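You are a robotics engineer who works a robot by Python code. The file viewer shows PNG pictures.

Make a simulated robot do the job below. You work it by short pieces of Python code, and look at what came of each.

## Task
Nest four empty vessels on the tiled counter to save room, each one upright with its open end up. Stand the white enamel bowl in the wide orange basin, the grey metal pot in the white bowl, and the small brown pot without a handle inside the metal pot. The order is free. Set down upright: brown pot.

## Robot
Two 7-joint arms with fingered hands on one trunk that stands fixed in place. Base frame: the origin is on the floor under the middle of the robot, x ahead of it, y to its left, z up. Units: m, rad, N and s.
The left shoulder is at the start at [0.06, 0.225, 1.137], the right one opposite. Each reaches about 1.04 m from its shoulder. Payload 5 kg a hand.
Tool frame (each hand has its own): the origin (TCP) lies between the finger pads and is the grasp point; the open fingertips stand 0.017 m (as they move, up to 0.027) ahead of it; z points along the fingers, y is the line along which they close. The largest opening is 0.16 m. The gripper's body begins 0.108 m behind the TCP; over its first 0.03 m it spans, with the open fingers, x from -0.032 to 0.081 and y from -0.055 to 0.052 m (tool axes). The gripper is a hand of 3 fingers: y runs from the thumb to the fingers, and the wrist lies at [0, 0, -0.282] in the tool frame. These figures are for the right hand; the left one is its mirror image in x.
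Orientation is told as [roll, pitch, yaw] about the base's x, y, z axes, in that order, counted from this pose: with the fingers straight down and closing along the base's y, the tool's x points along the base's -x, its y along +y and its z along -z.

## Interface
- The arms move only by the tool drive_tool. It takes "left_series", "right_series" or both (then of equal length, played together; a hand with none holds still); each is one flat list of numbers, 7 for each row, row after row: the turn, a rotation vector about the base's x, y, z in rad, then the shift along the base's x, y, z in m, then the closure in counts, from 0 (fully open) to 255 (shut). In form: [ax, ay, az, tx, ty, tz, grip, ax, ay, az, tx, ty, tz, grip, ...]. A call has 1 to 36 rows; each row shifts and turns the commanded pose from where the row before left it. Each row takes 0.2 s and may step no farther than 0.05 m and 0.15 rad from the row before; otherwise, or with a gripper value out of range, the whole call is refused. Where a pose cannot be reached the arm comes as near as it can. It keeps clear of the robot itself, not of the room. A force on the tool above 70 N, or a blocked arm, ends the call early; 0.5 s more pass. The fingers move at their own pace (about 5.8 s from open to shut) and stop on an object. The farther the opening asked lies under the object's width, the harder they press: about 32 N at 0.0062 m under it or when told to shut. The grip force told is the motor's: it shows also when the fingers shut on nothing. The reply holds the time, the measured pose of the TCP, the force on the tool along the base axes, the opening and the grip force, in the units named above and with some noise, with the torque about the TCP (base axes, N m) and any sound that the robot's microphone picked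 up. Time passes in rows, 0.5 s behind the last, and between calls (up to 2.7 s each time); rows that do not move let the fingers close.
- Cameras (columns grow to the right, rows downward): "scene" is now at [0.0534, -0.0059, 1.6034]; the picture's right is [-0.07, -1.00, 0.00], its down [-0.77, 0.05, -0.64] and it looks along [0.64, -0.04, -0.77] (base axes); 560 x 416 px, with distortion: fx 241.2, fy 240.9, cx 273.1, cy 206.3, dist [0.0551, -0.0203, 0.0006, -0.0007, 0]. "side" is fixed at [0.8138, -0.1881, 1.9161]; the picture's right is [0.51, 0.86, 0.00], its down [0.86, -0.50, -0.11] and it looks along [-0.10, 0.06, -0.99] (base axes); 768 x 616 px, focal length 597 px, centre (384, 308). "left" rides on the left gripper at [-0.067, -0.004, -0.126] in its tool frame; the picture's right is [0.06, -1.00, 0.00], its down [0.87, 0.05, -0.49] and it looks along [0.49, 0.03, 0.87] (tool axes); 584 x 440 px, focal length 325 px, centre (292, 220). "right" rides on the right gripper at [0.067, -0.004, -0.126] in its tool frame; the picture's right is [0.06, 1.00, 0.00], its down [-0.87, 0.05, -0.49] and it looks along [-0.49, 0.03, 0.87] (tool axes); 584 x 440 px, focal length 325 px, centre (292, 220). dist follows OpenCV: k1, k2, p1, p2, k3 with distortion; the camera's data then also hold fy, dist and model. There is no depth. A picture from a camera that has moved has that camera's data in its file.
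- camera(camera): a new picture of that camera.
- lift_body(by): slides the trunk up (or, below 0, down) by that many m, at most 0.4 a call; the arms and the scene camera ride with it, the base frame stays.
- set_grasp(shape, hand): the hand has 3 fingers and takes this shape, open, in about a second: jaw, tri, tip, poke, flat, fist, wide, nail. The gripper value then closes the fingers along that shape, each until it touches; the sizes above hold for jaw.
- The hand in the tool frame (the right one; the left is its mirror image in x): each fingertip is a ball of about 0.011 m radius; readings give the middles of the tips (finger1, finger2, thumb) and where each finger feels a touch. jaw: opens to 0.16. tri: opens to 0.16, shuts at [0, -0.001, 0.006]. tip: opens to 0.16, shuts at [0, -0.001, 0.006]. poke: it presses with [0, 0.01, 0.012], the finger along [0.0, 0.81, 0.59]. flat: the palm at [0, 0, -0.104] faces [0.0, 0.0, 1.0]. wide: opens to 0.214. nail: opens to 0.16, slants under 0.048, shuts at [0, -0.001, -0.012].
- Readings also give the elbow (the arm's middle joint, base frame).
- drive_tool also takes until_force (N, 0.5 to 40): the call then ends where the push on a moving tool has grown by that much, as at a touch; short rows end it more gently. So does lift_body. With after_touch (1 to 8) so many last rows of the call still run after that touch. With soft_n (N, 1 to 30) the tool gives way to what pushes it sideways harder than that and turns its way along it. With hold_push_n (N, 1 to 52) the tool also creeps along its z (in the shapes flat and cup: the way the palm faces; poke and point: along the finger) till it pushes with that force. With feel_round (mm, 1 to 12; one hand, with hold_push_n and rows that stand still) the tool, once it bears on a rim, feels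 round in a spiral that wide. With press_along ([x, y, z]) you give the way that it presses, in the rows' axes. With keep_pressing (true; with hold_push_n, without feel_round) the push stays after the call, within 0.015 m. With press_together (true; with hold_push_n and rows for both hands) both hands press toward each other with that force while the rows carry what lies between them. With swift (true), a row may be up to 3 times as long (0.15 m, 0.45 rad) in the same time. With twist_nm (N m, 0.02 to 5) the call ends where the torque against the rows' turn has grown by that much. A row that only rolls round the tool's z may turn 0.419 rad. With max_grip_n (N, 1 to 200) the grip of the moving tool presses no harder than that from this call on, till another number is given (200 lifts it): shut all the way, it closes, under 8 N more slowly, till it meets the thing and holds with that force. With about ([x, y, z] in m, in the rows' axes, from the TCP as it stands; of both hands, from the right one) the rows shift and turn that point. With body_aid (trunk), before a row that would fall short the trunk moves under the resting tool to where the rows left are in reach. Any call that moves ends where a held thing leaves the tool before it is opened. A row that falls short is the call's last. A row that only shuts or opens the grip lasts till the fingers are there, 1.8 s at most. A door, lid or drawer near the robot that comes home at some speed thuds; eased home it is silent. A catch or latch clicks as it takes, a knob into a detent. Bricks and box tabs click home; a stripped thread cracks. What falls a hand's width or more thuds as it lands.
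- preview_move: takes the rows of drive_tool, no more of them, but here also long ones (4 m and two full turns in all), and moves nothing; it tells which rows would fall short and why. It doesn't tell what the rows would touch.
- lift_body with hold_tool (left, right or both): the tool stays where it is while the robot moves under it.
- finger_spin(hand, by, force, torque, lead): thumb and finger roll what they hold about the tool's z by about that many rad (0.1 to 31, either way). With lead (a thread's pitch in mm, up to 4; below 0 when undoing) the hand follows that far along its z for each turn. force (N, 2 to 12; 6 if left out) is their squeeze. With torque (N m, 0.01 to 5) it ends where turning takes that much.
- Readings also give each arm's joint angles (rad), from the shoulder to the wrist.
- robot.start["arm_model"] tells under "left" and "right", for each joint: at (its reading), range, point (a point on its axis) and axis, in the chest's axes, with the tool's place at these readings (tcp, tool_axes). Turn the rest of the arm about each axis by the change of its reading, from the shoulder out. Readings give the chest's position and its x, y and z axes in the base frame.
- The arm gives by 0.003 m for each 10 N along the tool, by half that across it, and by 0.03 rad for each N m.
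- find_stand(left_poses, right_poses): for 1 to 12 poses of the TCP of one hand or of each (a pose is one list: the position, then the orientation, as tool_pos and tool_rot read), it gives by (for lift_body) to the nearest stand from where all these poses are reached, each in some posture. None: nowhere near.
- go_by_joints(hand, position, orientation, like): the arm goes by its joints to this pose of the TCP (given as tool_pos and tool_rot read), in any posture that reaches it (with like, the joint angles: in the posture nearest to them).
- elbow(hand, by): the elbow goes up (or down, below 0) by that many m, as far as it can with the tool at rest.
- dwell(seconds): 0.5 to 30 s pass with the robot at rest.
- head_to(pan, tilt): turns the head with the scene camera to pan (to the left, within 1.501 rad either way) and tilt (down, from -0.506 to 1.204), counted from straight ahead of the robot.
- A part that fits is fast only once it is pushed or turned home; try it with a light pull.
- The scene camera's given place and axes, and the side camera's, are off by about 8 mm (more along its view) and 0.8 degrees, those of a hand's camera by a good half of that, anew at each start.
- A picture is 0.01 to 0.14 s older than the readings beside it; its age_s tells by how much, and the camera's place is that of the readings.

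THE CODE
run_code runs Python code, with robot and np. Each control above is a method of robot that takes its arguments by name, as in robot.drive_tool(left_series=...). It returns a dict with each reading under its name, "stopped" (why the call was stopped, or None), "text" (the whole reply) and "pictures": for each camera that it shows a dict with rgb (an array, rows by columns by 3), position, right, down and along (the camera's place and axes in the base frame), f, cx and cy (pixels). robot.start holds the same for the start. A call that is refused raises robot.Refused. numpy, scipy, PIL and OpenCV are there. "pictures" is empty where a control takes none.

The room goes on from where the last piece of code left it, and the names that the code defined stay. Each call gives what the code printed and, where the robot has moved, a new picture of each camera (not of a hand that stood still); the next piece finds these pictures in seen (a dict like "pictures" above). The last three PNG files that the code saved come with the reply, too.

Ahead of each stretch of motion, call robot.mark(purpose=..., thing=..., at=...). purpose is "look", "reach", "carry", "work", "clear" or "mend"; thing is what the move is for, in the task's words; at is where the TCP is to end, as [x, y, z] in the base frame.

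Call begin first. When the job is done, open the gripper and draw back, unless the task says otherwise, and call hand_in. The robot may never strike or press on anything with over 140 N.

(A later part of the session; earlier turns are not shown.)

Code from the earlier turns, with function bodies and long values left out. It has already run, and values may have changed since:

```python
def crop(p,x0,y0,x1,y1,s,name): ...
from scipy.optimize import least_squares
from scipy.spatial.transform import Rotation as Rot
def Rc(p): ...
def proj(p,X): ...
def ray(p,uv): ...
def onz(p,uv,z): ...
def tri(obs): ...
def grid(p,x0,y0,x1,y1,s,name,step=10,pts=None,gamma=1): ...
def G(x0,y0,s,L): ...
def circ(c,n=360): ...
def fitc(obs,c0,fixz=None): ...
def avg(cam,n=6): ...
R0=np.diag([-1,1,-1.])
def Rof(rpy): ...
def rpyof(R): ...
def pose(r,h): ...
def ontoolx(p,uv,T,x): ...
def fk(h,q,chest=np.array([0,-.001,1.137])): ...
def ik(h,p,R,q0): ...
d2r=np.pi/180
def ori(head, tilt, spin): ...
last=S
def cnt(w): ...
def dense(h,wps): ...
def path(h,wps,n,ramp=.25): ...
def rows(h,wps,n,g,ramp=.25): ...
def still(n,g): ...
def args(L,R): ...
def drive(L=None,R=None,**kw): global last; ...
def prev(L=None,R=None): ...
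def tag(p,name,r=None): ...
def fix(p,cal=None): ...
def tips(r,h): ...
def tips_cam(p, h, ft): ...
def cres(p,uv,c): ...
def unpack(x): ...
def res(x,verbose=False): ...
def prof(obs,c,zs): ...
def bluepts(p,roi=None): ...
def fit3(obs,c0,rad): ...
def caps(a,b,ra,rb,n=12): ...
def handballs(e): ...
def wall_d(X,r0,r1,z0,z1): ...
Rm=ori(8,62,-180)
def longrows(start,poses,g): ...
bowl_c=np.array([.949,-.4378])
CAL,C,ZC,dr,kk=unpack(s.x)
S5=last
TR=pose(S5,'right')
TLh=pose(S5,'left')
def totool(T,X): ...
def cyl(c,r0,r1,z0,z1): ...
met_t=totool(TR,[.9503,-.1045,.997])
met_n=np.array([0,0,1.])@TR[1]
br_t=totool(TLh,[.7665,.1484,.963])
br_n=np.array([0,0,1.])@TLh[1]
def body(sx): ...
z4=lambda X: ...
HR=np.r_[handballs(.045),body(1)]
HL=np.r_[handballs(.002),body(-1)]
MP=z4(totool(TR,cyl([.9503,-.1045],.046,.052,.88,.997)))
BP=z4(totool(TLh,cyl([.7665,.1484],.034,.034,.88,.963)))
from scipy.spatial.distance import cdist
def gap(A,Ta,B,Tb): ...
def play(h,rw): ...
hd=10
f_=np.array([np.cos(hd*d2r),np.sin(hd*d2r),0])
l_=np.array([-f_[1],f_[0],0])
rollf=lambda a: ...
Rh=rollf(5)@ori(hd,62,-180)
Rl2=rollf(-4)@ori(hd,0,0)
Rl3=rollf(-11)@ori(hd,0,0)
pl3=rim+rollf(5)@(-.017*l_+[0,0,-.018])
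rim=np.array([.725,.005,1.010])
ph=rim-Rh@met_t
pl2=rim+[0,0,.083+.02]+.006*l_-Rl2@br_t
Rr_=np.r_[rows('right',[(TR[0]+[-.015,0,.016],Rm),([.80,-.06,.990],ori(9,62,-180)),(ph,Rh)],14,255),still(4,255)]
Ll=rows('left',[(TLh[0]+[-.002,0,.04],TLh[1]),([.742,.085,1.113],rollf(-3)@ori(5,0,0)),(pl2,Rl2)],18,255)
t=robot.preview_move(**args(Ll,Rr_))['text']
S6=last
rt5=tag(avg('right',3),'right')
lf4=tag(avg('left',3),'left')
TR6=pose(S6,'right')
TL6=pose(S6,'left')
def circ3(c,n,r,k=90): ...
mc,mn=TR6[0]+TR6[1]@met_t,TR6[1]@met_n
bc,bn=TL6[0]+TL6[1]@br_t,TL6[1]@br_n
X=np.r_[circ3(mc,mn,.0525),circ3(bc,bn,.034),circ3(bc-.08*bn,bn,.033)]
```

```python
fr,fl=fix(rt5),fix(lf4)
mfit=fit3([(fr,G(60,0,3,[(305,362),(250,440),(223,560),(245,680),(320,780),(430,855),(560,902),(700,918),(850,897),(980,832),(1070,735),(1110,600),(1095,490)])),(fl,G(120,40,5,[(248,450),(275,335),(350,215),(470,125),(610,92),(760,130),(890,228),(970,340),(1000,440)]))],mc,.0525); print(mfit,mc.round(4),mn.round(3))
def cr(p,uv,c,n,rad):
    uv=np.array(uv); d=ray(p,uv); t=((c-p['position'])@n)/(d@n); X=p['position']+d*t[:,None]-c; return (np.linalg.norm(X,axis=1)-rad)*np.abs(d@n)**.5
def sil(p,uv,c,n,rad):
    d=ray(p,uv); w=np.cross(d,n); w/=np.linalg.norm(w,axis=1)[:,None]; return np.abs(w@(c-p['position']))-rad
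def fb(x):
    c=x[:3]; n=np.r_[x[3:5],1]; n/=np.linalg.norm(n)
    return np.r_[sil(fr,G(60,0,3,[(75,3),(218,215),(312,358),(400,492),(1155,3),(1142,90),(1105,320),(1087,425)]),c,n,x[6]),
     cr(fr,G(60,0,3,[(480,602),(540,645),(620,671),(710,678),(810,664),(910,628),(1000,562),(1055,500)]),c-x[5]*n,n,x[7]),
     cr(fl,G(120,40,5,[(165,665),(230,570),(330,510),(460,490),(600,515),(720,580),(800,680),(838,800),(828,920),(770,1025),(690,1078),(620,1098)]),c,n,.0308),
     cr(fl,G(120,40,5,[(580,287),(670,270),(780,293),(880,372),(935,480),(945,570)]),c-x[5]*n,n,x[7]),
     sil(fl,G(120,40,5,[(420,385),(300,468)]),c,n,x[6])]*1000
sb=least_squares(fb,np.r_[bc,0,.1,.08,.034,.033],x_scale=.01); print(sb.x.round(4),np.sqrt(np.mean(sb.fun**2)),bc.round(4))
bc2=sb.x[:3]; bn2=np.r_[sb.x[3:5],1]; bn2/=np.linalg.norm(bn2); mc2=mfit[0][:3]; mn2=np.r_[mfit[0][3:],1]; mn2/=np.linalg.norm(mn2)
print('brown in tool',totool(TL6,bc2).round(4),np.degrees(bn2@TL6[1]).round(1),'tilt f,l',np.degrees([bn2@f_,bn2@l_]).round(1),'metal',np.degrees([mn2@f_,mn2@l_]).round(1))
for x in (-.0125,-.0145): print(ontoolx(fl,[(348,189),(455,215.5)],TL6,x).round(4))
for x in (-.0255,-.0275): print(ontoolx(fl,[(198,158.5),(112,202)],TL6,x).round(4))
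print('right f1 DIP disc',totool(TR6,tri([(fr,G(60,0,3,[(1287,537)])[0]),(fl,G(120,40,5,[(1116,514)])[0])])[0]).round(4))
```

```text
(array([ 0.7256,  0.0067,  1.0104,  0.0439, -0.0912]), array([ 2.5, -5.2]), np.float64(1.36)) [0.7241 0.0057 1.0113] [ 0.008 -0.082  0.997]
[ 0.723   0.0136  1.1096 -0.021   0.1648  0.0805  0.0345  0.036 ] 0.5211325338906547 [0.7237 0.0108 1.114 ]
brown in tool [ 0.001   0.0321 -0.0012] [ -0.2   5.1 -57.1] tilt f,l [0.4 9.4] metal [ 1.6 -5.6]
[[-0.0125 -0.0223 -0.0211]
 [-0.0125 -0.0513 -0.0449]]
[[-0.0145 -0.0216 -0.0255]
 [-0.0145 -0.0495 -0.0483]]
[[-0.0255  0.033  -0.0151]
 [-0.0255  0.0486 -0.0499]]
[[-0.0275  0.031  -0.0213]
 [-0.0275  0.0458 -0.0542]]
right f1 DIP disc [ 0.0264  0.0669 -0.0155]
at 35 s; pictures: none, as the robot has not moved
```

```python
br_t=totool(TL6,bc2); br_n=bn2@TL6[1]
mn3=mn2-0.5*(mn2@f_)*f_; mn3/=np.linalg.norm(mn3)
met_t=totool(TR6,mc2); met_n=mn3@TR6[1]
ex=f_-(f_@mn3)*mn3; ex/=np.linalg.norm(ex); Mx=np.c_[ex,np.cross(mn3,ex),mn3]   # metal frame, origin at the rim's middle
BPt=np.concatenate([circ3(br_t-h*br_n,br_n,.0345,48) for h in np.linspace(-.001,.081,22)])
B=[]
for x in (-.015,.015):
    t,d,p,b=np.array([[x,.0148,.006],[x,.033,-.0155],[x,.0483,-.050],[x,.036,-.115]]); B+=[caps(t,d,.0105,.0105),caps(d,p,.0115,.0115),caps(p,b,.0125,.0125)]
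t,d,p,b=np.array([[0,-.0105,.004],[0,-.0223,-.021],[0,-.0513,-.045],[0,-.038,-.11]]); B+=[caps(t,d,.012,.012),caps(d,p,.013,.013),caps(p,b,.0145,.0145)]
FB=np.concatenate(B)
def clr(lean,y,z):
    R=Rot.from_euler('x',-lean*d2r).as_matrix()@R0; o=np.array([0,y,z])
    H=FB[:,:3]@R.T+o; Q=BPt@R.T+o
    f=np.minimum(wall_d(H,.0445,.0465,-.117,-.008),wall_d(H,.0465,.051,-.008,0)+1*(H[:,2]<-.008))-FB[:,3]; q=wall_d(Q,.0445,.0465,-.117,-.004)
    return np.array([f[:72].min(),f[72:].min(),q[Q[:,1]>0].min(),q[Q[:,1]<0].min()]),Q[:,2].min()+.114
for lean in (4,6,8,10):
    print('lean',lean)
    for z in (.08,.06,.04,.02,.01,.004,0,-.004,-.008):
        ys=np.arange(-.04,0,.0005); v=[clr(lean,y,z)[0].min() for y in ys]; y=ys[np.argmax(v)]; c,g=clr(lean,y,z)
        print('  ',z,round(y,4),(c*1000).round(1),'floor',round(g,3))
print('now',((TL6[0]-mc2)@Mx).round(4),np.degrees(Rot.from_matrix(Mx.T@TL6[1]@R0.T).as_rotvec()).round(1))
def Lp(lean,y,z,x=0.001): return mc2+Mx@[x,y,z],Mx@Rot.from_euler('x',-lean*d2r).as_matrix()@R0
T=Lp(8,-.018,-.003)
for n1,A in [('Lfing',FB[:72]),('Lthumb',FB[72:]),('Lbody',body(-1))]:
    print(n1,[round(gap(A,T,Bq,TR6),4) for Bq in (handballs(.041)[:72],handballs(.047)[72:],body(1))])
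```

```text
lean 4
   0.08 -0.0205 [70.3 67.2 11.1 11.1] floor 0.108
   0.06 -0.021 [52.8 47.9 10.1  9.8] floor 0.088
   0.04 -0.0225 [36.8 28.8  8.6  8.3] floor 0.068
   0.02 -0.0235 [25.  11.7  6.6  7. ] floor 0.048
   0.01 -0.024 [20.2  5.5  5.4  6.4] floor 0.038
   0.004 -0.023 [19.1  3.4  3.7  7.2] floor 0.032
   0 -0.022 [19.2  2.5  2.1  8. ] floor 0.028
   -0.004 -0.0215 [19.3  1.6  1.5  8.4] floor 0.024
   -0.008 -0.021 [18.2  0.6  1.   8.6] floor 0.02
lean 6
   0.08 -0.0175 [70.3 68.4 11.  11. ] floor 0.106
   0.06 -0.0185 [52.8 49.1  9.6  9.7] floor 0.086
   0.04 -0.0205 [37.  30.   7.8  7.7] floor 0.066
   0.02 -0.0225 [25.1 12.6  5.9  5.5] floor 0.046
   0.01 -0.023 [20.4  6.4  4.8  4.8] floor 0.036
   0.004 -0.023 [18.9  3.5  3.4  4.7] floor 0.03
   0 -0.022 [19.   2.6  2.3  5.6] floor 0.026
   -0.004 -0.0215 [19.2  1.8  1.7  6. ] floor 0.022
   -0.008 -0.021 [17.4  0.9  1.2  6.4] floor 0.018
lean 8
   0.08 -0.0145 [70.  69.6 10.9 10.9] floor 0.104
   0.06 -0.0165 [52.6 50.1  9.4  9.2] floor 0.084
   0.04 -0.0185 [37.1 31.2  7.   7.2] floor 0.064
   0.02 -0.0205 [25.5 14.2  4.6  4.9] floor 0.044
   0.01 -0.022 [20.6  7.4  3.5  3.3] floor 0.034
   0.004 -0.0225 [18.9  4.   3.1  2.7] floor 0.028
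   0 -0.022 [18.9  2.6  2.6  3.1] floor 0.024
   -0.004 -0.0215 [18.8  1.9  2.   3.5] floor 0.02
   -0.008 -0.021 [16.7  1.2  1.4  3.9] floor 0.016
lean 10
   0.08 -0.0115 [69.5 70.9 10.8 10.8] floor 0.102
   0.06 -0.0145 [52.3 51.2  9.1  8.7] floor 0.082
   0.04 -0.017 [37.1 32.3  6.3  6.2] floor 0.062
   0.02 -0.0195 [25.5 15.2  3.6  3.4] floor 0.042
   0.01 -0.0205 [20.9  8.8  2.3  2.2] floor 0.032
   0.004 -0.021 [19.5  5.5  2.   1.6] floor 0.026
   0 -0.021 [19.2  3.6  1.9  1.5] floor 0.022
   -0.004 -0.021 [17.7  2.5  1.8  1.5] floor 0.018
   -0.008 -0.021 [15.9  1.4  1.8  1.4] floor 0.014
now [-0.0019 -0.015   0.1023] [-9.9 -0.6 -0.3]
Lfing [np.float64(0.0299), np.float64(0.0265), np.float64(0.0463)]
Lthumb [np.float64(0.0043), np.float64(0.064), np.float64(0.0645)]
Lbody [np.float64(0.0784), np.float64(0.0873), np.float64(0.0247)]
at 35 s; pictures: none, as the robot has not moved
```

```python
W=[Lp(9.8,-.013,.08),Lp(9.6,-.0173,.04),Lp(9.5,-.0197,.02),Lp(9.5,-.021,.004),Lp(9.5,-.0205,-.012),Lp(9.5,-.0195,-.023)]
Ll=rows('left',W,26,255,.12)
t=robot.preview_move(**args(Ll,None))['text']; print(t)
if t.startswith('every row'):
    robot.mark(purpose='carry',thing='small brown pot into the grey metal pot',at=[float(x) for x in W[-1][0]])
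    r=drive(Ll,None,until_force=4)
    print('at',((pose(last,'left')[0]-mc2)@Mx).round(4))
    rt6=tag(avg('right',2),'right'); grid(rt6,60,0,520,380,3,'a.png',20,gamma=.55)
```

```text
every row is in reach
left fingertips at the last pose, as now bent (base frame): [[0.74, 0.007, 0.979], [0.71, 0.001, 0.979], [0.729, -0.02, 0.984]]
t: 40.6
left_tool_pos: [0.7281, -0.0106, 0.9998]
left_tool_rot: [-0.074, 0.009, 0.181]
left_ft_force: [-0.3, 0.2, -3.6]
left_wrist_torque: [-0.13, -0.08, 0.02]
left_opening: 0.0067
left_grasp_force: 31.5
left_shape: jaw
left_fingertips: [[-0.0153, 0.0146, 0.006], [0.0152, 0.0138, 0.0061], [0.0003, -0.0111, 0.0045]]
left_touch: [[-0.0205, 0.01, 0.0043], [0.0195, 0.009, 0.0054], [-0.0004, -0.0029, 0.004]]
left_joint angles: [-0.374, 1.072, -0.028, 0.885, -0.695, 1.534, 1.742]
left_elbow: [0.405, 0.1527, 1.3303]
right_tool_pos: [0.7211, 0.0043, 0.9855]
right_tool_rot: [-0.175, 1.078, -3.122]
right_ft_force: [-0.6, 0.0, -2.5]
right_wrist_torque: [0.04, 0.02, 0.0]
right_opening: 0.0862
right_grasp_force: 31.9
right_shape: jaw
right_fingertips: [[0.0145, 0.0518, 0.0057], [-0.0152, 0.051, 0.0066], [-0.0001, -0.0593, 0.0054]]
right_touch: [[0.0148, 0.0439, 0.0061], [-0.0145, 0.0425, 0.006], [0.0003, -0.051, 0.0046]]
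right_joint angles: [-0.836, 0.909, -0.585, 2.075, 0.365, -0.784, 1.946]
right_elbow: [0.3008, -0.0773, 1.4232]
left joints allow a turn about the tool's z of: [4.887, -1.571]
trunk travel left (down, up): [-0.525, 0.065]
chest position: [0.0008, -0.0004, 1.1362]
chest axes: [[1.0, 0.0, -0.0005], [0.0, 1.0, 0.0], [0.0005, 0.0, 1.0]]
head pan, tilt: [-0.07, 0.876]
stopped in row 25 (left hand): the force on the tool changed by as much as was asked; the commanded pose now lies on the row's line, as far along as the tool got
at [-0.0004 -0.0184 -0.0089]
at 41 s; pictures: scene, left, side, a.png
```

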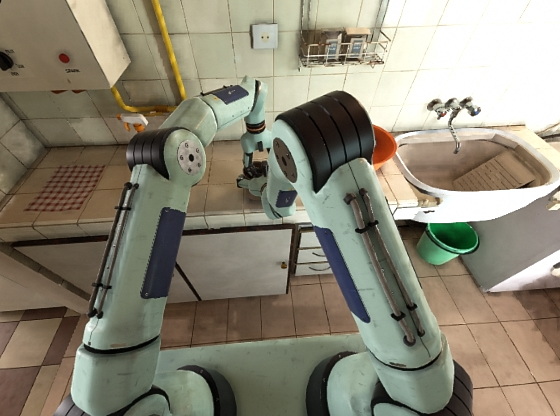

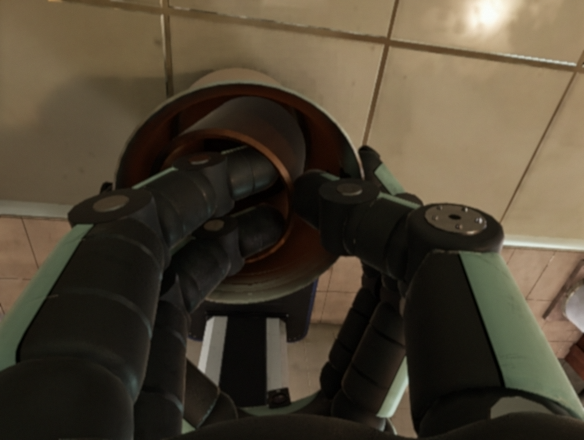

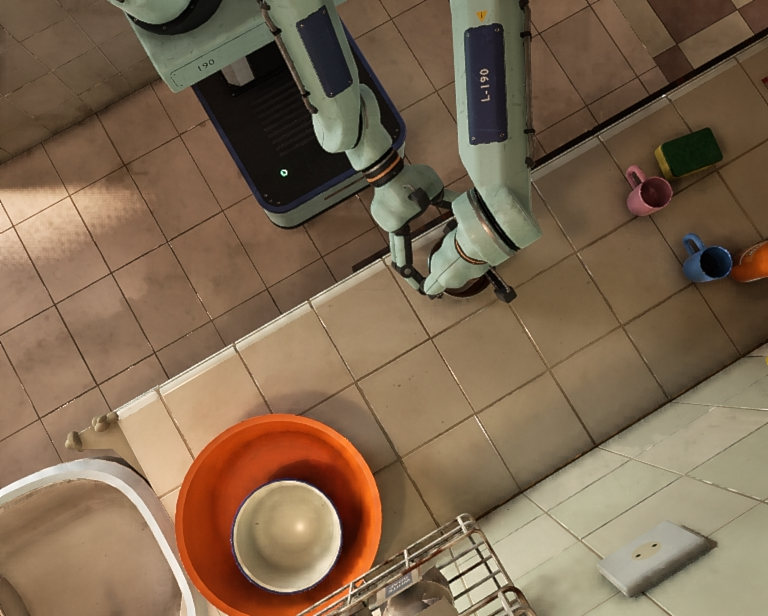

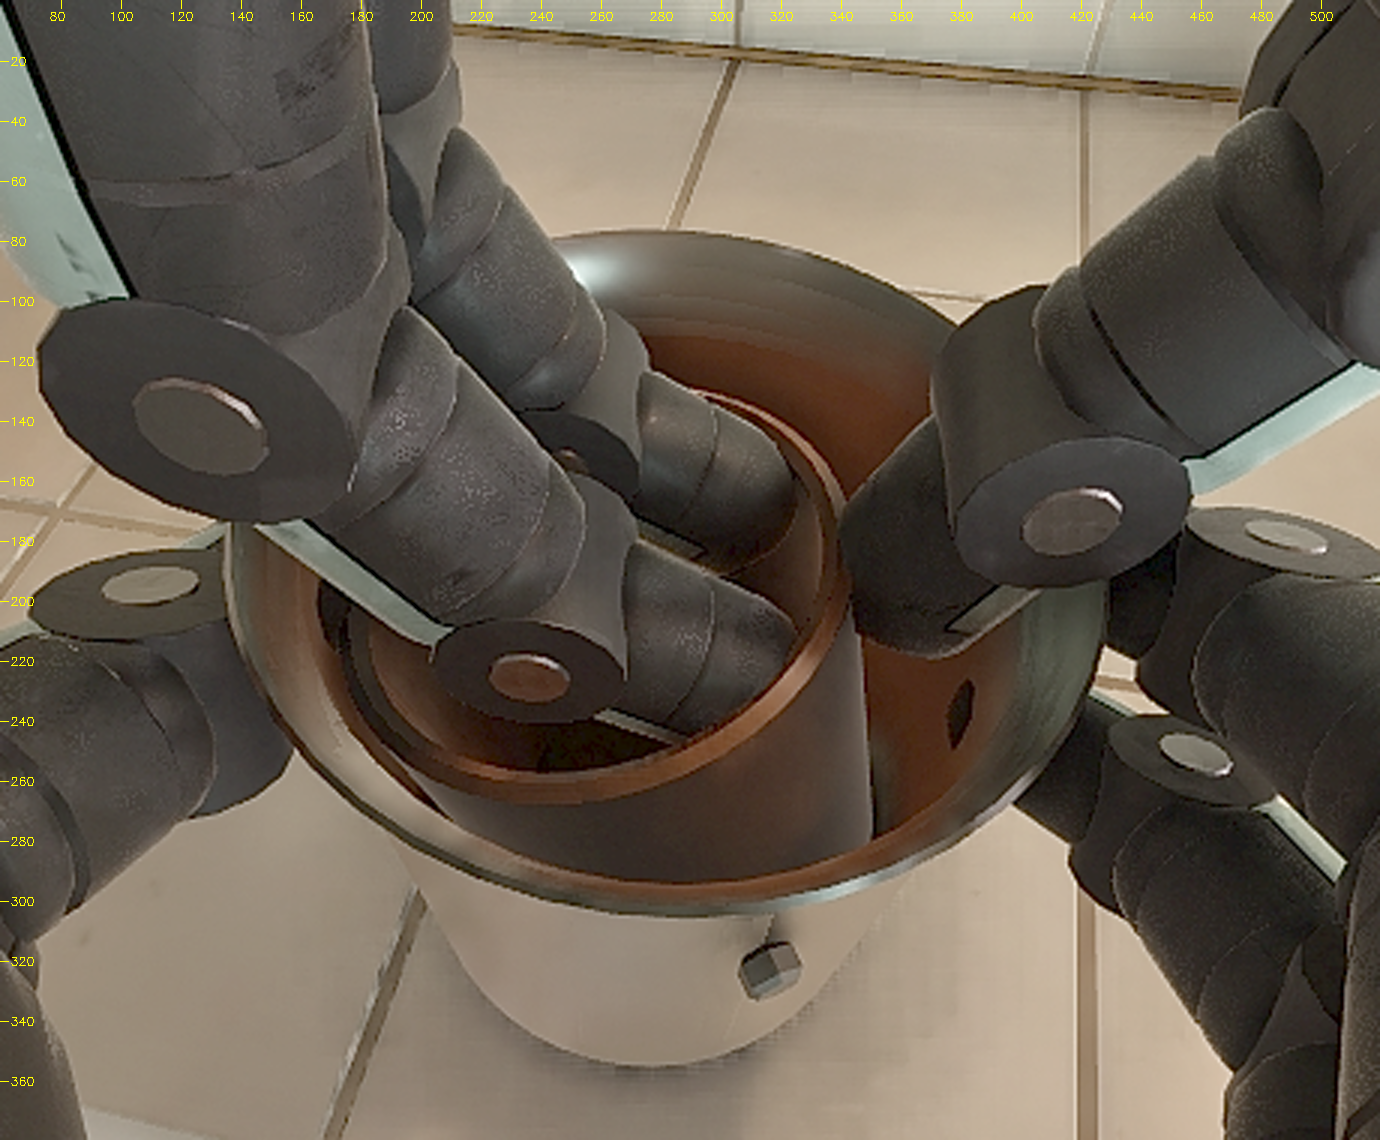

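```python
S7=last; TR7=pose(S7,'right'); TL7=pose(S7,'left'); lf5=tag(avg('left',3),'left'); fr,fl=fix(rt6),fix(lf5)
m7=fit3([(fr,G(60,0,3,[(600,232),(700,231),(800,250),(880,280),(950,320),(223,560),(245,680),(320,780),(430,855),(560,902),(700,918),(850,897),(980,832),(1070,735),(1110,600)]))],mc2,.0525); print(m7)
mc7=m7[0][:3]; mn7=np.r_[m7[0][3:],1]; mn7/=np.linalg.norm(mn7)
b7=fit3([(fr,G(60,0,3,[(340,640),(362,710),(420,770),(500,800),(580,803),(680,778),(770,722),(830,650),(852,560),(838,470),(790,418),(720,390)]))],mc2-[0,0,.015],.0345); print(b7)
bc7=b7[0][:3]; bn7=np.r_[b7[0][3:],1]; bn7/=np.linalg.norm(bn7)
print('brown rim in metal frame',((bc7-mc7)@Mx).round(4),np.degrees(bn7@Mx).round(1),np.degrees(mn7@Mx).round(1))
print('by kinematics',((TL7[0]+TL7[1]@br_t-mc7)@Mx).round(4),np.degrees((TL7[1]@br_n)@Mx).round(1))
print('tips',((tips(S7,'left')-mc7)@Mx).round(4))
print('thumb DIP',ontoolx(fr,G(60,0,3,[(1072,521)]),TL7,.0125).round(4),((TL7[0]+TL7[1]@[0,-.0223,-.021]-mc7)@Mx).round(4))
grid(lf5,90,50,420,320,4,'b.png',20,gamma=.45)
```

```text
(array([ 0.7256,  0.008 ,  1.0104,  0.0146, -0.0956]), array([ 0.8, -5.5]), np.float64(0.58))
(array([ 0.7223,  0.0197,  0.9983, -0.0391,  0.1501]), array([-2.2,  8.5]), np.float64(0.62))
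brown rim in metal frame [-0.001   0.0109 -0.0132] [-1.5 14.2 55.5] [-0.9  0.  57.3]
by kinematics [-0.0018  0.0121 -0.013 ] [-0.1 14.8 55.4]
tips [[ 0.0146 -0.0062 -0.0171]
 [-0.0159 -0.0072 -0.0172]
 [-0.0009 -0.0314 -0.0113]]
thumb DIP [[ 0.0125 -0.0243 -0.0192]] [-0.0006 -0.0381  0.0158]
at 41 s; pictures: b.png
```

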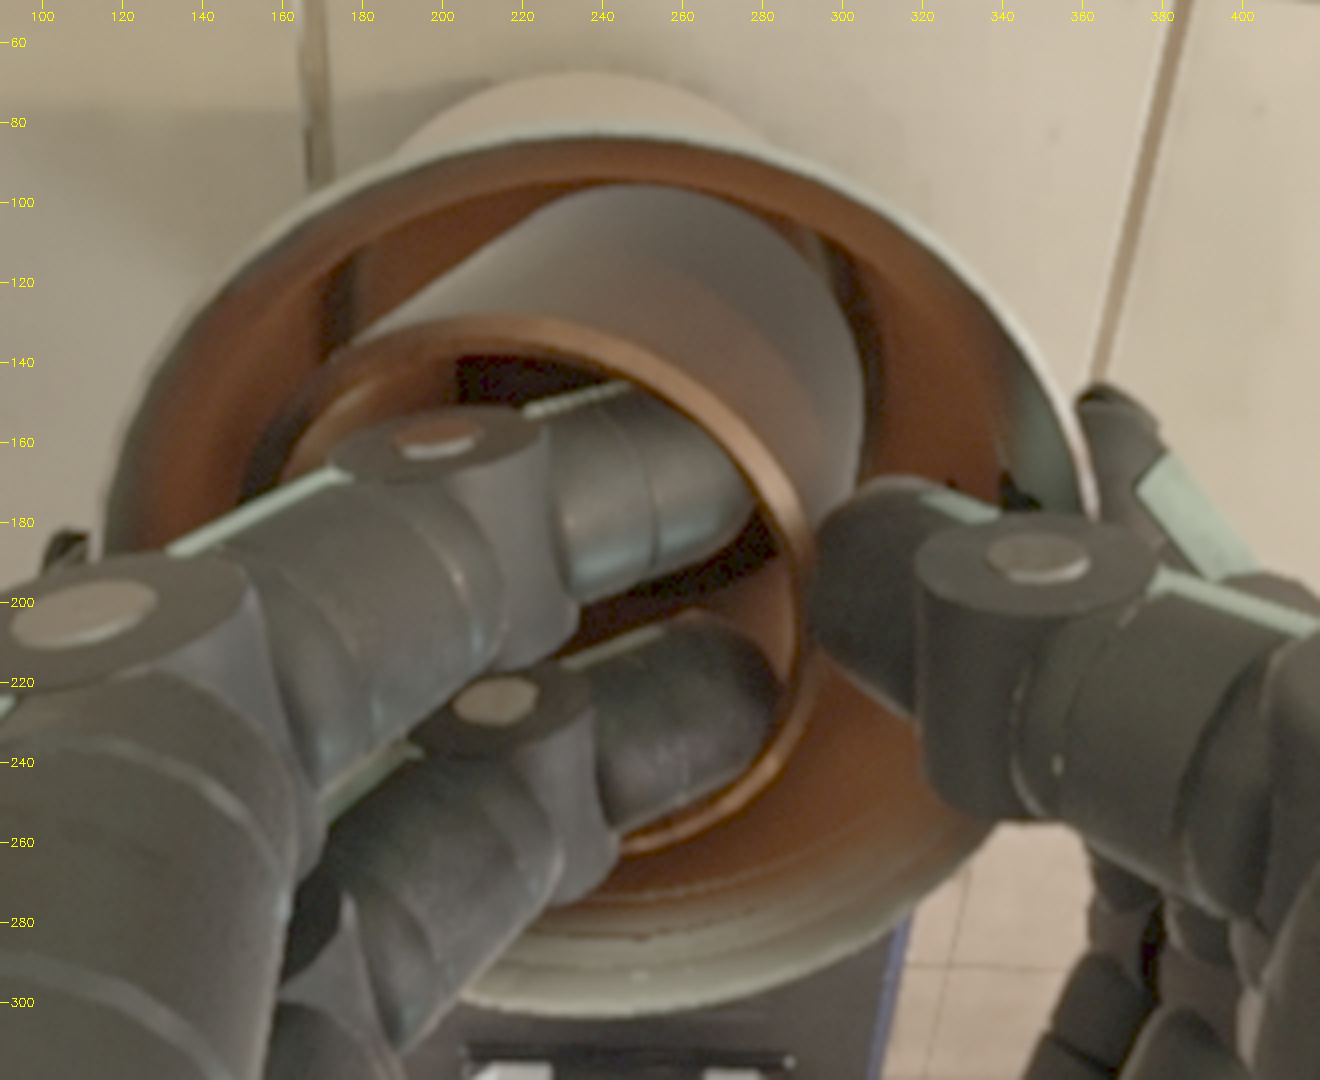

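```python
p0,Ra=pose(last,'left'); sh=Mx[:,1]*.0045
rel=np.array([np.r_[0,0,0,sh*.35,cnt(.0095)],np.r_[0,0,0,sh*.35,cnt(.0135)],np.r_[0,0,0,sh*.3,cnt(.0135)]])
pe=np.array([.64,.25,1.12])
up=rows('left',[(p0+[0,.002,.045],Ra),([.72,.07,1.10],ori(8,0,0)),(pe-sh,ori(0,0,0))],14,cnt(.0135),.35)
up[5:,6]=0
Ll=np.r_[rel,still(3,cnt(.0135)),up]
HLo=np.r_[handballs(.015),body(-1)]
print([round(gap(HL if i<11 else HLo,a,HR,TR7),3) for i,a in enumerate(play('left',Ll))])
t=robot.preview_move(**args(Ll,None))['text']; print(t)
if t.startswith('every row'):
    robot.mark(purpose='clear',thing='small brown pot',at=[float(x) for x in pe])
    r=drive(Ll,None)
    rt7=tag(avg('right',2),'right'); grid(rt7,60,0,520,380,3,'a.png',20,gamma=.55)
```

```text
[np.float64(0.006), np.float64(0.008), np.float64(0.009), np.float64(0.009), np.float64(0.009), np.float64(0.009), np.float64(0.011), np.float64(0.02), np.float64(0.036), np.float64(0.052), np.float64(0.055), np.float64(0.061), np.float64(0.07), np.float64(0.077), np.float64(0.086), np.float64(0.102), np.float64(0.121), np.float64(0.139), np.float64(0.151), np.float64(0.156)]
every row is in reach
left fingertips at the last pose, as now bent (base frame): [[0.655, 0.263, 1.113], [0.625, 0.262, 1.113], [0.64, 0.237, 1.115]]
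t: 45.1
left_tool_pos: [0.6381, 0.2477, 1.1199]
left_tool_rot: [0.005, 0.007, -0.002]
left_ft_force: [0.8, -0.1, -0.3]
left_wrist_torque: [0.0, 0.0, 0.01]
left_opening: 0.1473
left_grasp_force: 0.0
left_shape: jaw
left_fingertips: [[-0.0151, 0.0883, 0.0063], [0.0144, 0.0875, 0.0058], [-0.0001, -0.0872, 0.004]]
left_joint angles: [-0.182, 0.532, -0.094, 1.351, -0.778, 1.571, 1.293]
left_elbow: [0.2939, 0.3013, 1.4589]
right_tool_pos: [0.7197, 0.005, 0.9854]
right_tool_rot: [-0.171, 1.076, -3.118]
right_ft_force: [-0.8, -0.1, -5.9]
right_wrist_torque: [-0.02, 0.05, 0.03]
right_opening: 0.0862
right_grasp_force: 31.9
right_shape: jaw
right_fingertips: [[0.0145, 0.0518, 0.0057], [-0.0152, 0.051, 0.0066], [-0.0001, -0.0593, 0.0054]]
right_touch: [[0.015, 0.0442, 0.0054], [-0.0156, 0.0435, 0.0059], [-0.0005, -0.0516, 0.0038]]
right_joint angles: [-0.836, 0.911, -0.586, 2.077, 0.367, -0.784, 1.944]
right_elbow: [0.3008, -0.0773, 1.4232]
left joints allow a turn about the tool's z of: [4.363, -2.618]
trunk travel left (down, up): [-0.525, 0.065]
chest position: [0.0008, -0.0003, 1.1359]
chest axes: [[1.0, 0.0, -0.0005], [0.0, 1.0, -0.0001], [0.0005, 0.0001, 1.0]]
head pan, tilt: [-0.07, 0.876]
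at 45 s; pictures: scene, left, side, a.png
```

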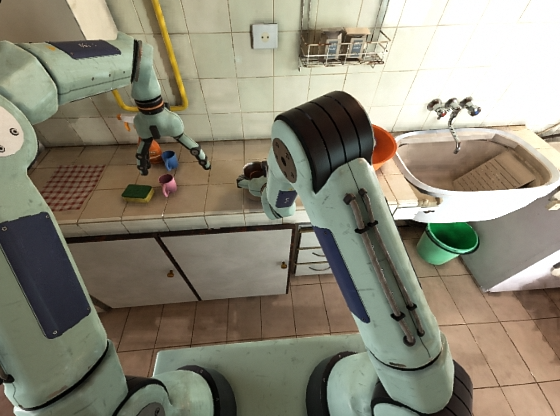

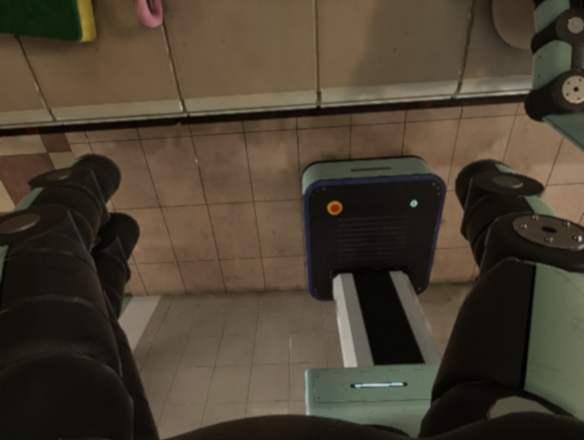

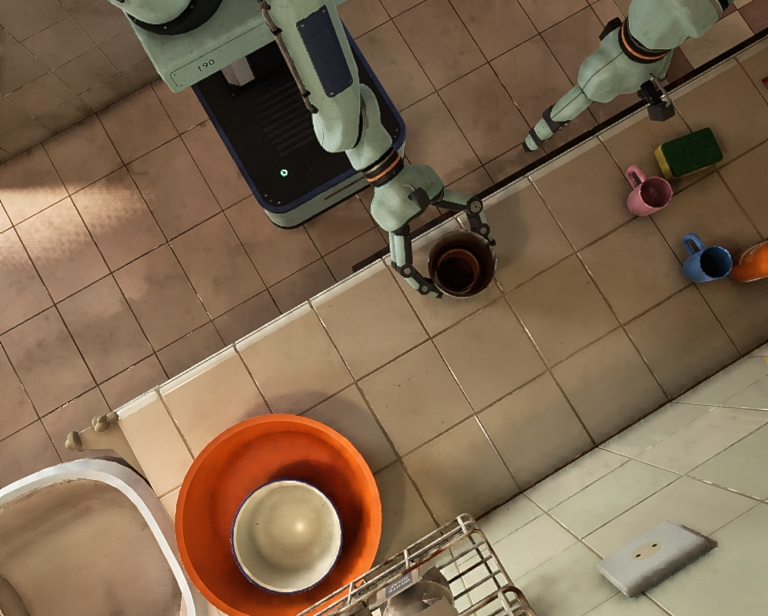

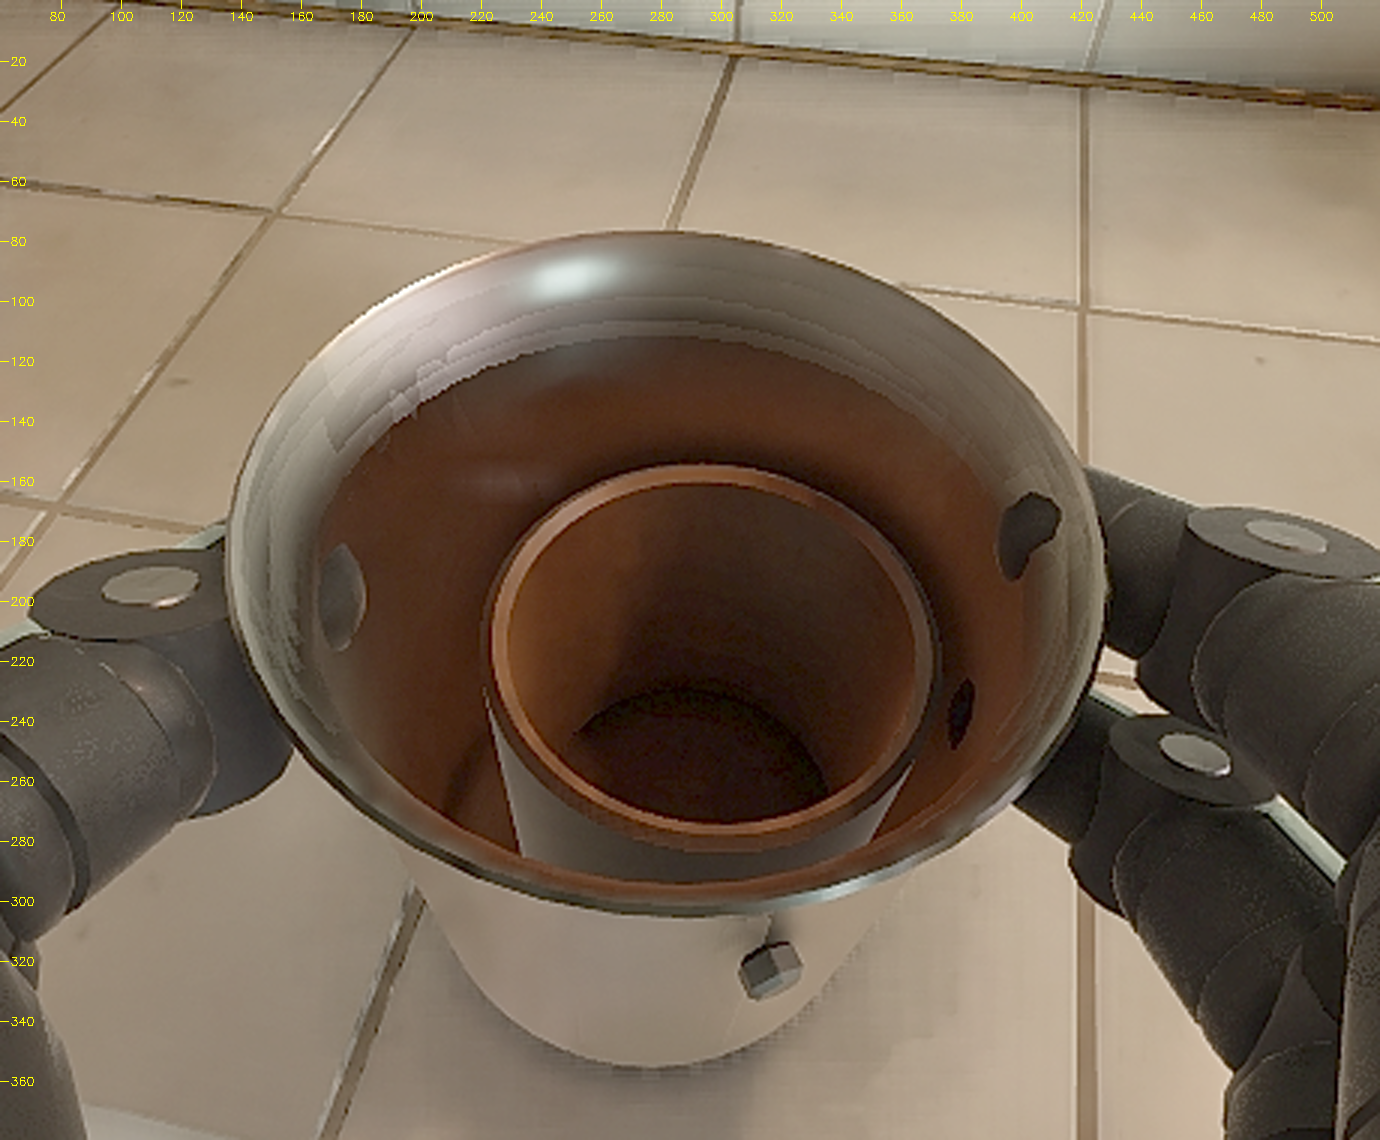

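```python
met_t=totool(TR7,mc7)
Rf=ori(-13,62,-180); pf=np.r_[bowl_c,.888+.117+.02]-Rf@met_t
print(pf,Rf@met_n)
p0,Ra=pose(last,'right')
Rr_=rows('right',[([.765,-.10,1.07],ori(5,62,-180)),([.82,-.22,1.098],ori(-2,62,-180)),([.925,-.412,1.088],ori(-12,62,-180)),(pf+[-.001,.001,.04],Rf),(pf,Rf)],24,255)
BAS=z4(np.r_[circ([*C['bas'][:3],.157],90),circ([*C['bas'][:3],.145],90),circ([*bowl_c,.959,.087],60),circ([*bowl_c,.959,.08],60)]); I=(np.zeros(3),np.eye(3))
print(np.min([[gap(MP,a,BAS,I),gap(HR,a,BAS,I)] for a in play('right',Rr_)],0))
t=robot.preview_move(**args(None,Rr_))['text']; print(t)
if t.startswith('every row'):
    robot.mark(purpose='carry',thing='grey metal pot',at=[float(x) for x in pf-[0,0,.02]])
    r=drive(None,Rr_)
```

```text
[ 0.94289884 -0.44142619  1.0004322 ] [ 0.01056878 -0.01880207  0.99976736]
[0.02697264 0.02106345]
every row is in reach
right fingertips at the last pose, as now bent (base frame): [[0.943, -0.495, 1.011], [0.93, -0.491, 0.985], [0.96, -0.385, 0.999]]
t: 50.5
left_tool_pos: [0.6383, 0.2472, 1.12]
left_tool_rot: [0.005, 0.007, -0.002]
left_ft_force: [0.2, -0.2, -1.4]
left_wrist_torque: [0.0, 0.0, -0.03]
left_opening: 0.1602
left_grasp_force: 0.1
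left_shape: jaw
left_fingertips: [[-0.0148, 0.0906, 0.0069], [0.0146, 0.0913, 0.0064], [0.0001, -0.0923, 0.0049]]
left_joint angles: [-0.183, 0.532, -0.094, 1.349, -0.78, 1.573, 1.293]
left_elbow: [0.2926, 0.2979, 1.4568]
right_tool_pos: [0.9421, -0.441, 1.0013]
right_tool_rot: [-0.01, 1.082, 2.907]
right_ft_force: [0.5, 0.6, -5.9]
right_wrist_torque: [0.03, 0.04, 0.02]
right_opening: 0.0862
right_grasp_force: 31.7
right_shape: jaw
right_fingertips: [[0.0145, 0.0518, 0.0057], [-0.0152, 0.051, 0.0066], [-0.0001, -0.0593, 0.0054]]
right_touch: [[0.0143, 0.0438, 0.0057], [-0.0156, 0.0431, 0.0062], [-0.0008, -0.0515, 0.0042]]
right_joint angles: [-0.009, 0.958, -0.45, 1.244, -0.103, -0.215, 1.798]
right_elbow: [0.4078, -0.307, 1.3218]
right joints allow a turn about the tool's z of: [4.014, -6.283]
trunk travel left (down, up): [-0.525, 0.065]
chest position: [0.0009, -0.0005, 1.1358]
chest axes: [[1.0, 0.0, -0.0006], [0.0, 1.0, 0.0001], [0.0006, -0.0001, 1.0]]
head pan, tilt: [-0.07, 0.876]
at 51 s; pictures: scene, right, side
```

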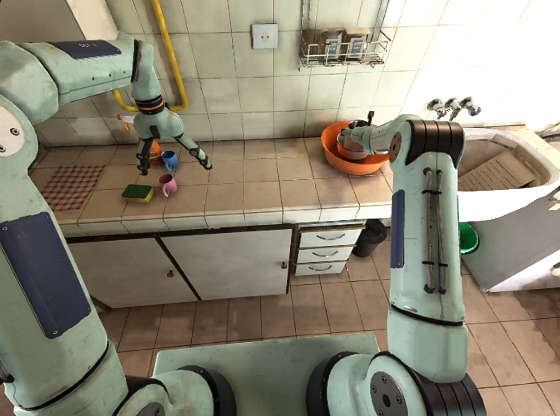

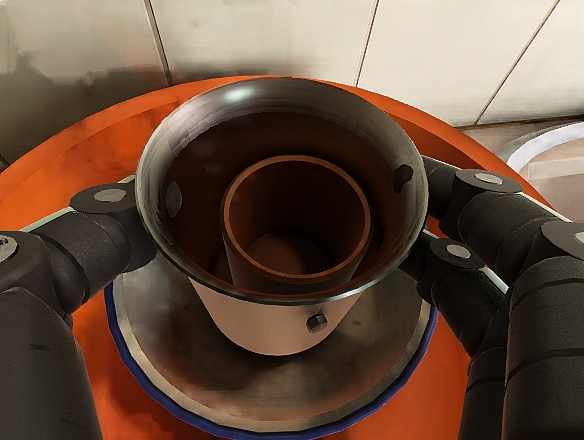

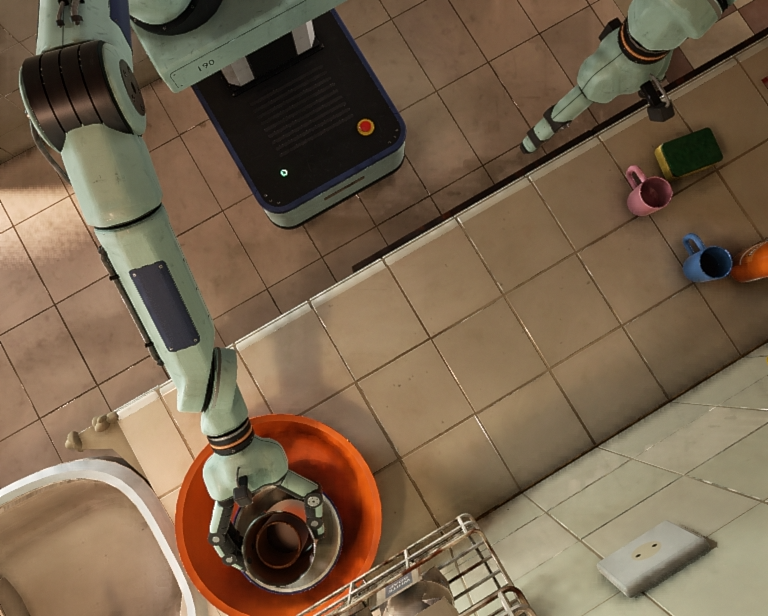

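```python
bf=fit3([(fix(tag(seen['right'],'right')),bluepts(seen['right'],(95,312,445,440)))],np.array([.949,-.438,.958]),.085); print(bf)
p0,Ra=pose(last,'right'); bot=p0+Ra@(met_t-.117*met_n); print('pot bottom',bot.round(4))
d=np.r_[bowl_c-bot[:2],0]; print(d)
r=drive(None,rows('right',[(p0+d+[0,0,-.012],Rf),(p0+d+[0,0,-.028],Rf)],12,255,.2),until_force=6)
```

```text
(array([ 0.9485, -0.4377,  0.9526,  0.0949, -0.0281]), array([ 5.4, -1.6]), np.float64(2.22))
pot bottom [ 0.947  -0.4347  0.9089]
[ 0.00195237 -0.00305606  0.        ]
t: 53.1
left_tool_pos: [0.6379, 0.2472, 1.12]
left_tool_rot: [0.005, 0.007, -0.002]
left_ft_force: [0.5, -0.3, -0.6]
left_wrist_torque: [0.0, -0.03, 0.02]
left_opening: 0.1602
left_grasp_force: 0.0
left_shape: jaw
left_fingertips: [[-0.0148, 0.0906, 0.0069], [0.0146, 0.0913, 0.0064], [0.0001, -0.0923, 0.0049]]
left_joint angles: [-0.182, 0.534, -0.094, 1.349, -0.78, 1.573, 1.293]
left_elbow: [0.2926, 0.2979, 1.4568]
right_tool_pos: [0.945, -0.443, 0.9818]
right_tool_rot: [0.009, 1.082, 2.92]
right_ft_force: [-0.4, 0.3, -1.9]
right_wrist_torque: [0.08, 0.0, -0.01]
right_opening: 0.0862
right_grasp_force: 31.8
right_shape: jaw
right_fingertips: [[0.0145, 0.0518, 0.0057], [-0.0152, 0.051, 0.0066], [-0.0001, -0.0593, 0.0054]]
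right_touch: [[0.0152, 0.0438, 0.0065], [-0.0144, 0.0428, 0.0056], [-0.0011, -0.0504, 0.0044]]
right_joint angles: [0.009, 0.991, -0.447, 1.225, -0.089, -0.234, 1.791]
right_elbow: [0.4162, -0.3096, 1.3083]
right joints allow a turn about the tool's z of: [4.014, -6.283]
trunk travel left (down, up): [-0.524, 0.066]
chest position: [0.0006, -0.0005, 1.1358]
chest axes: [[1.0, 0.0, -0.0003], [0.0, 1.0, 0.0001], [0.0003, -0.0001, 1.0]]
head pan, tilt: [-0.07, 0.876]
stopped in row 11 (right hand): the force on the tool changed by as much as was asked; the commanded pose now lies on the row's line, as far along as the tool got
at 53 s; pictures: scene, right, side
```

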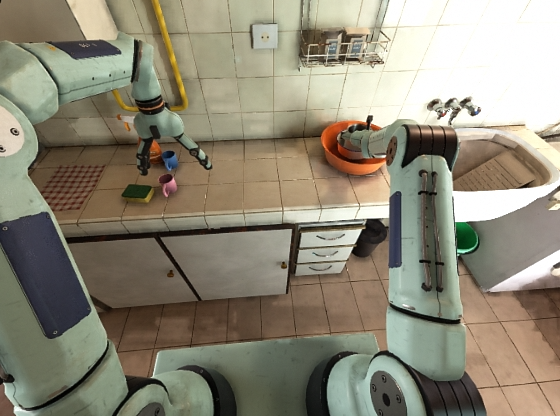

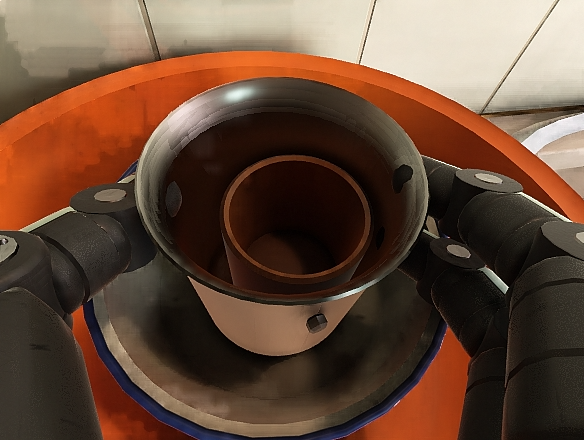

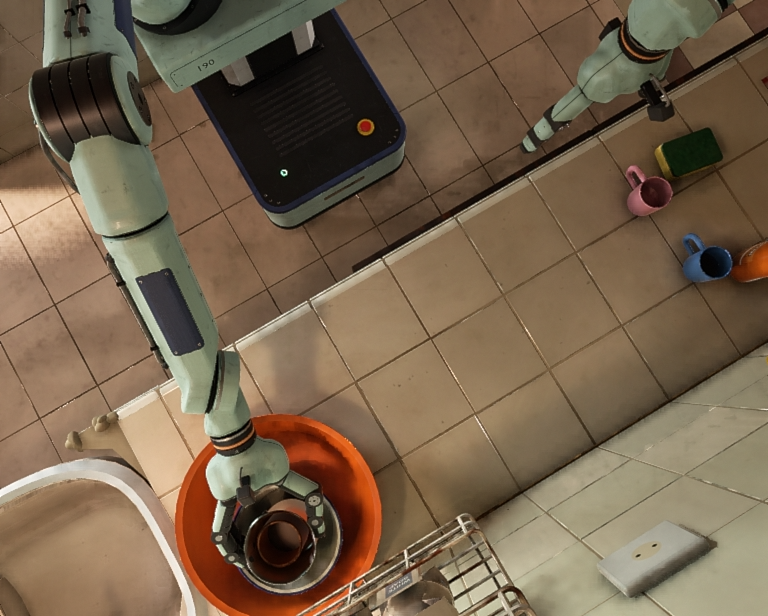

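```python
p0,Ra=pose(last,'right'); sh=-Ra[:,1]*.003
rel=np.array([np.r_[0,0,0,sh*k,cnt(.117)] for k in (0,0,.25,.25,.25,.25)]); rel[0,6]=cnt(.092); rel[1,6]=cnt(.098)
pe=p0-Ra[:,2]*.27+[0,0,.025]
up=rows('right',[(p0-Ra[:,2]*.08+[0,0,.006],Ra),(pe,Ra)],14,cnt(.117),.4); up[5:,6]=0
Rr_=np.r_[rel,up]
t=robot.preview_move(**args(None,Rr_))['text']; print(t)
if t.startswith('every row'):
    robot.mark(purpose='clear',thing='grey metal pot',at=[float(x) for x in pe+sh])
    r=drive(None,Rr_)
```

```text
every row is in reach
right fingertips at the last pose, as now bent (base frame): [[0.714, -0.44, 1.144], [0.7, -0.436, 1.117], [0.731, -0.331, 1.131]]
t: 59.1
left_tool_pos: [0.6378, 0.2473, 1.1202]
left_tool_rot: [0.005, 0.007, -0.002]
left_ft_force: [0.4, 0.3, 0.4]
left_wrist_torque: [0.04, -0.01, -0.01]
left_opening: 0.1602
left_grasp_force: 0.1
left_shape: jaw
left_fingertips: [[-0.0148, 0.0906, 0.0069], [0.0146, 0.0913, 0.0064], [0.0001, -0.0923, 0.0049]]
left_joint angles: [-0.183, 0.534, -0.094, 1.349, -0.78, 1.574, 1.293]
left_elbow: [0.2926, 0.2979, 1.4568]
right_tool_pos: [0.7123, -0.3871, 1.1344]
right_tool_rot: [0.009, 1.084, 2.923]
right_ft_force: [-0.1, 0.0, -1.2]
right_wrist_torque: [0.01, -0.03, -0.01]
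right_opening: 0.1595
right_grasp_force: 0.0
right_shape: jaw
right_fingertips: [[0.0155, 0.0892, 0.0058], [-0.0143, 0.0909, 0.0065], [0.0001, -0.0921, 0.0051]]
right_joint angles: [-0.609, 0.36, -0.881, 2.105, 0.19, -0.422, 1.536]
right_elbow: [0.2143, -0.2874, 1.506]
right joints allow a turn about the tool's z of: [2.094, -6.283]
trunk travel left (down, up): [-0.524, 0.066]
chest position: [0.0003, -0.0004, 1.1362]
chest axes: [[1.0, 0.0, -0.0002], [0.0, 1.0, 0.0], [0.0002, 0.0, 1.0]]
head pan, tilt: [-0.07, 0.876]
at 59 s; pictures: scene, right, side
```

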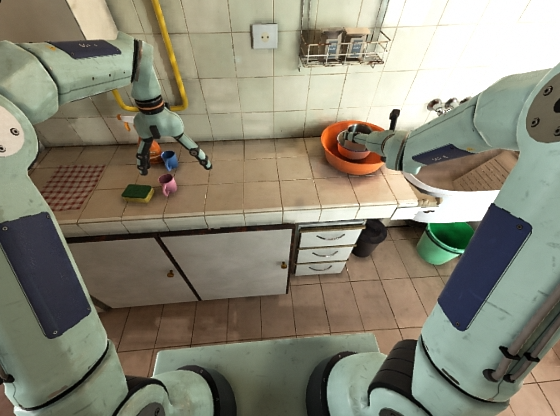

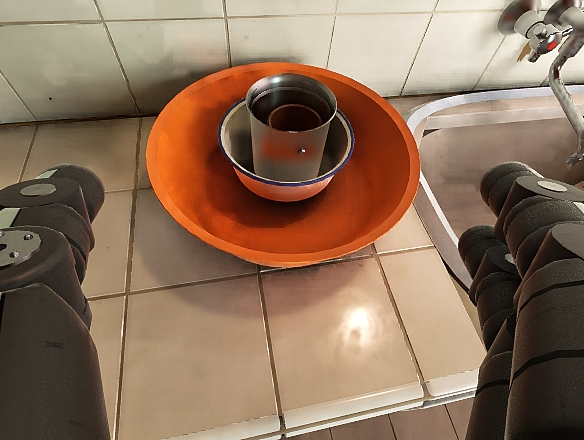

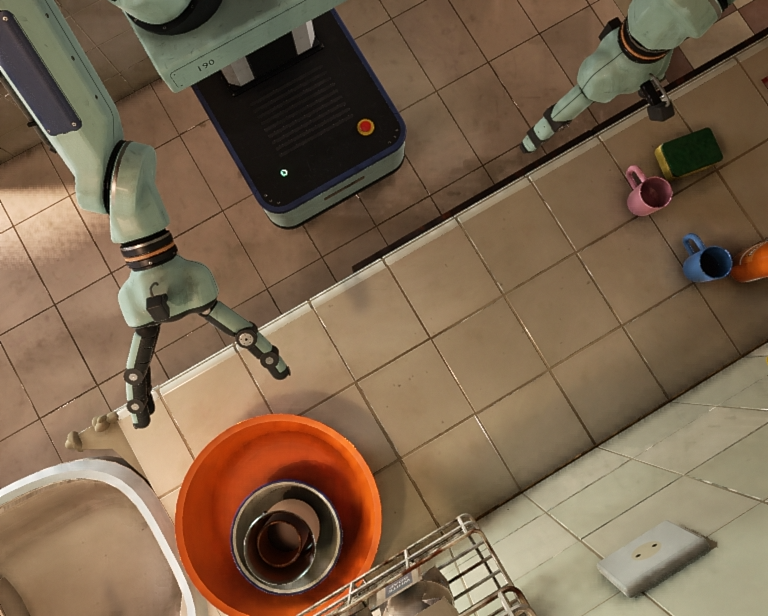

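```python
rtf=tag(avg('right',2),'right'); sdf=tag(avg('side',3),'side')
X=np.r_[circ([*bowl_c,.9577,.085],60),circ([.9505,-.4385,1.005,.0525],40),circ(C['bas'],90)]
print(fit3([(fix(rtf),bluepts(rtf,(210,90,362,195)))],np.array([.949,-.438,.958]),.085))
grid(rtf,135,50,435,280,4,'a.png',20,gamma=.7,pts=proj(fix(rtf),X))
grid(sdf,165,405,395,616,5,'b.png',20,gamma=.6,pts=proj(fix(sdf),X))
```

```text
(array([ 0.9493, -0.4375,  0.9562, -0.0162,  0.0032]), array([-0.9,  0.2]), np.float64(0.4))
at 59 s; pictures: a.png, b.png
```

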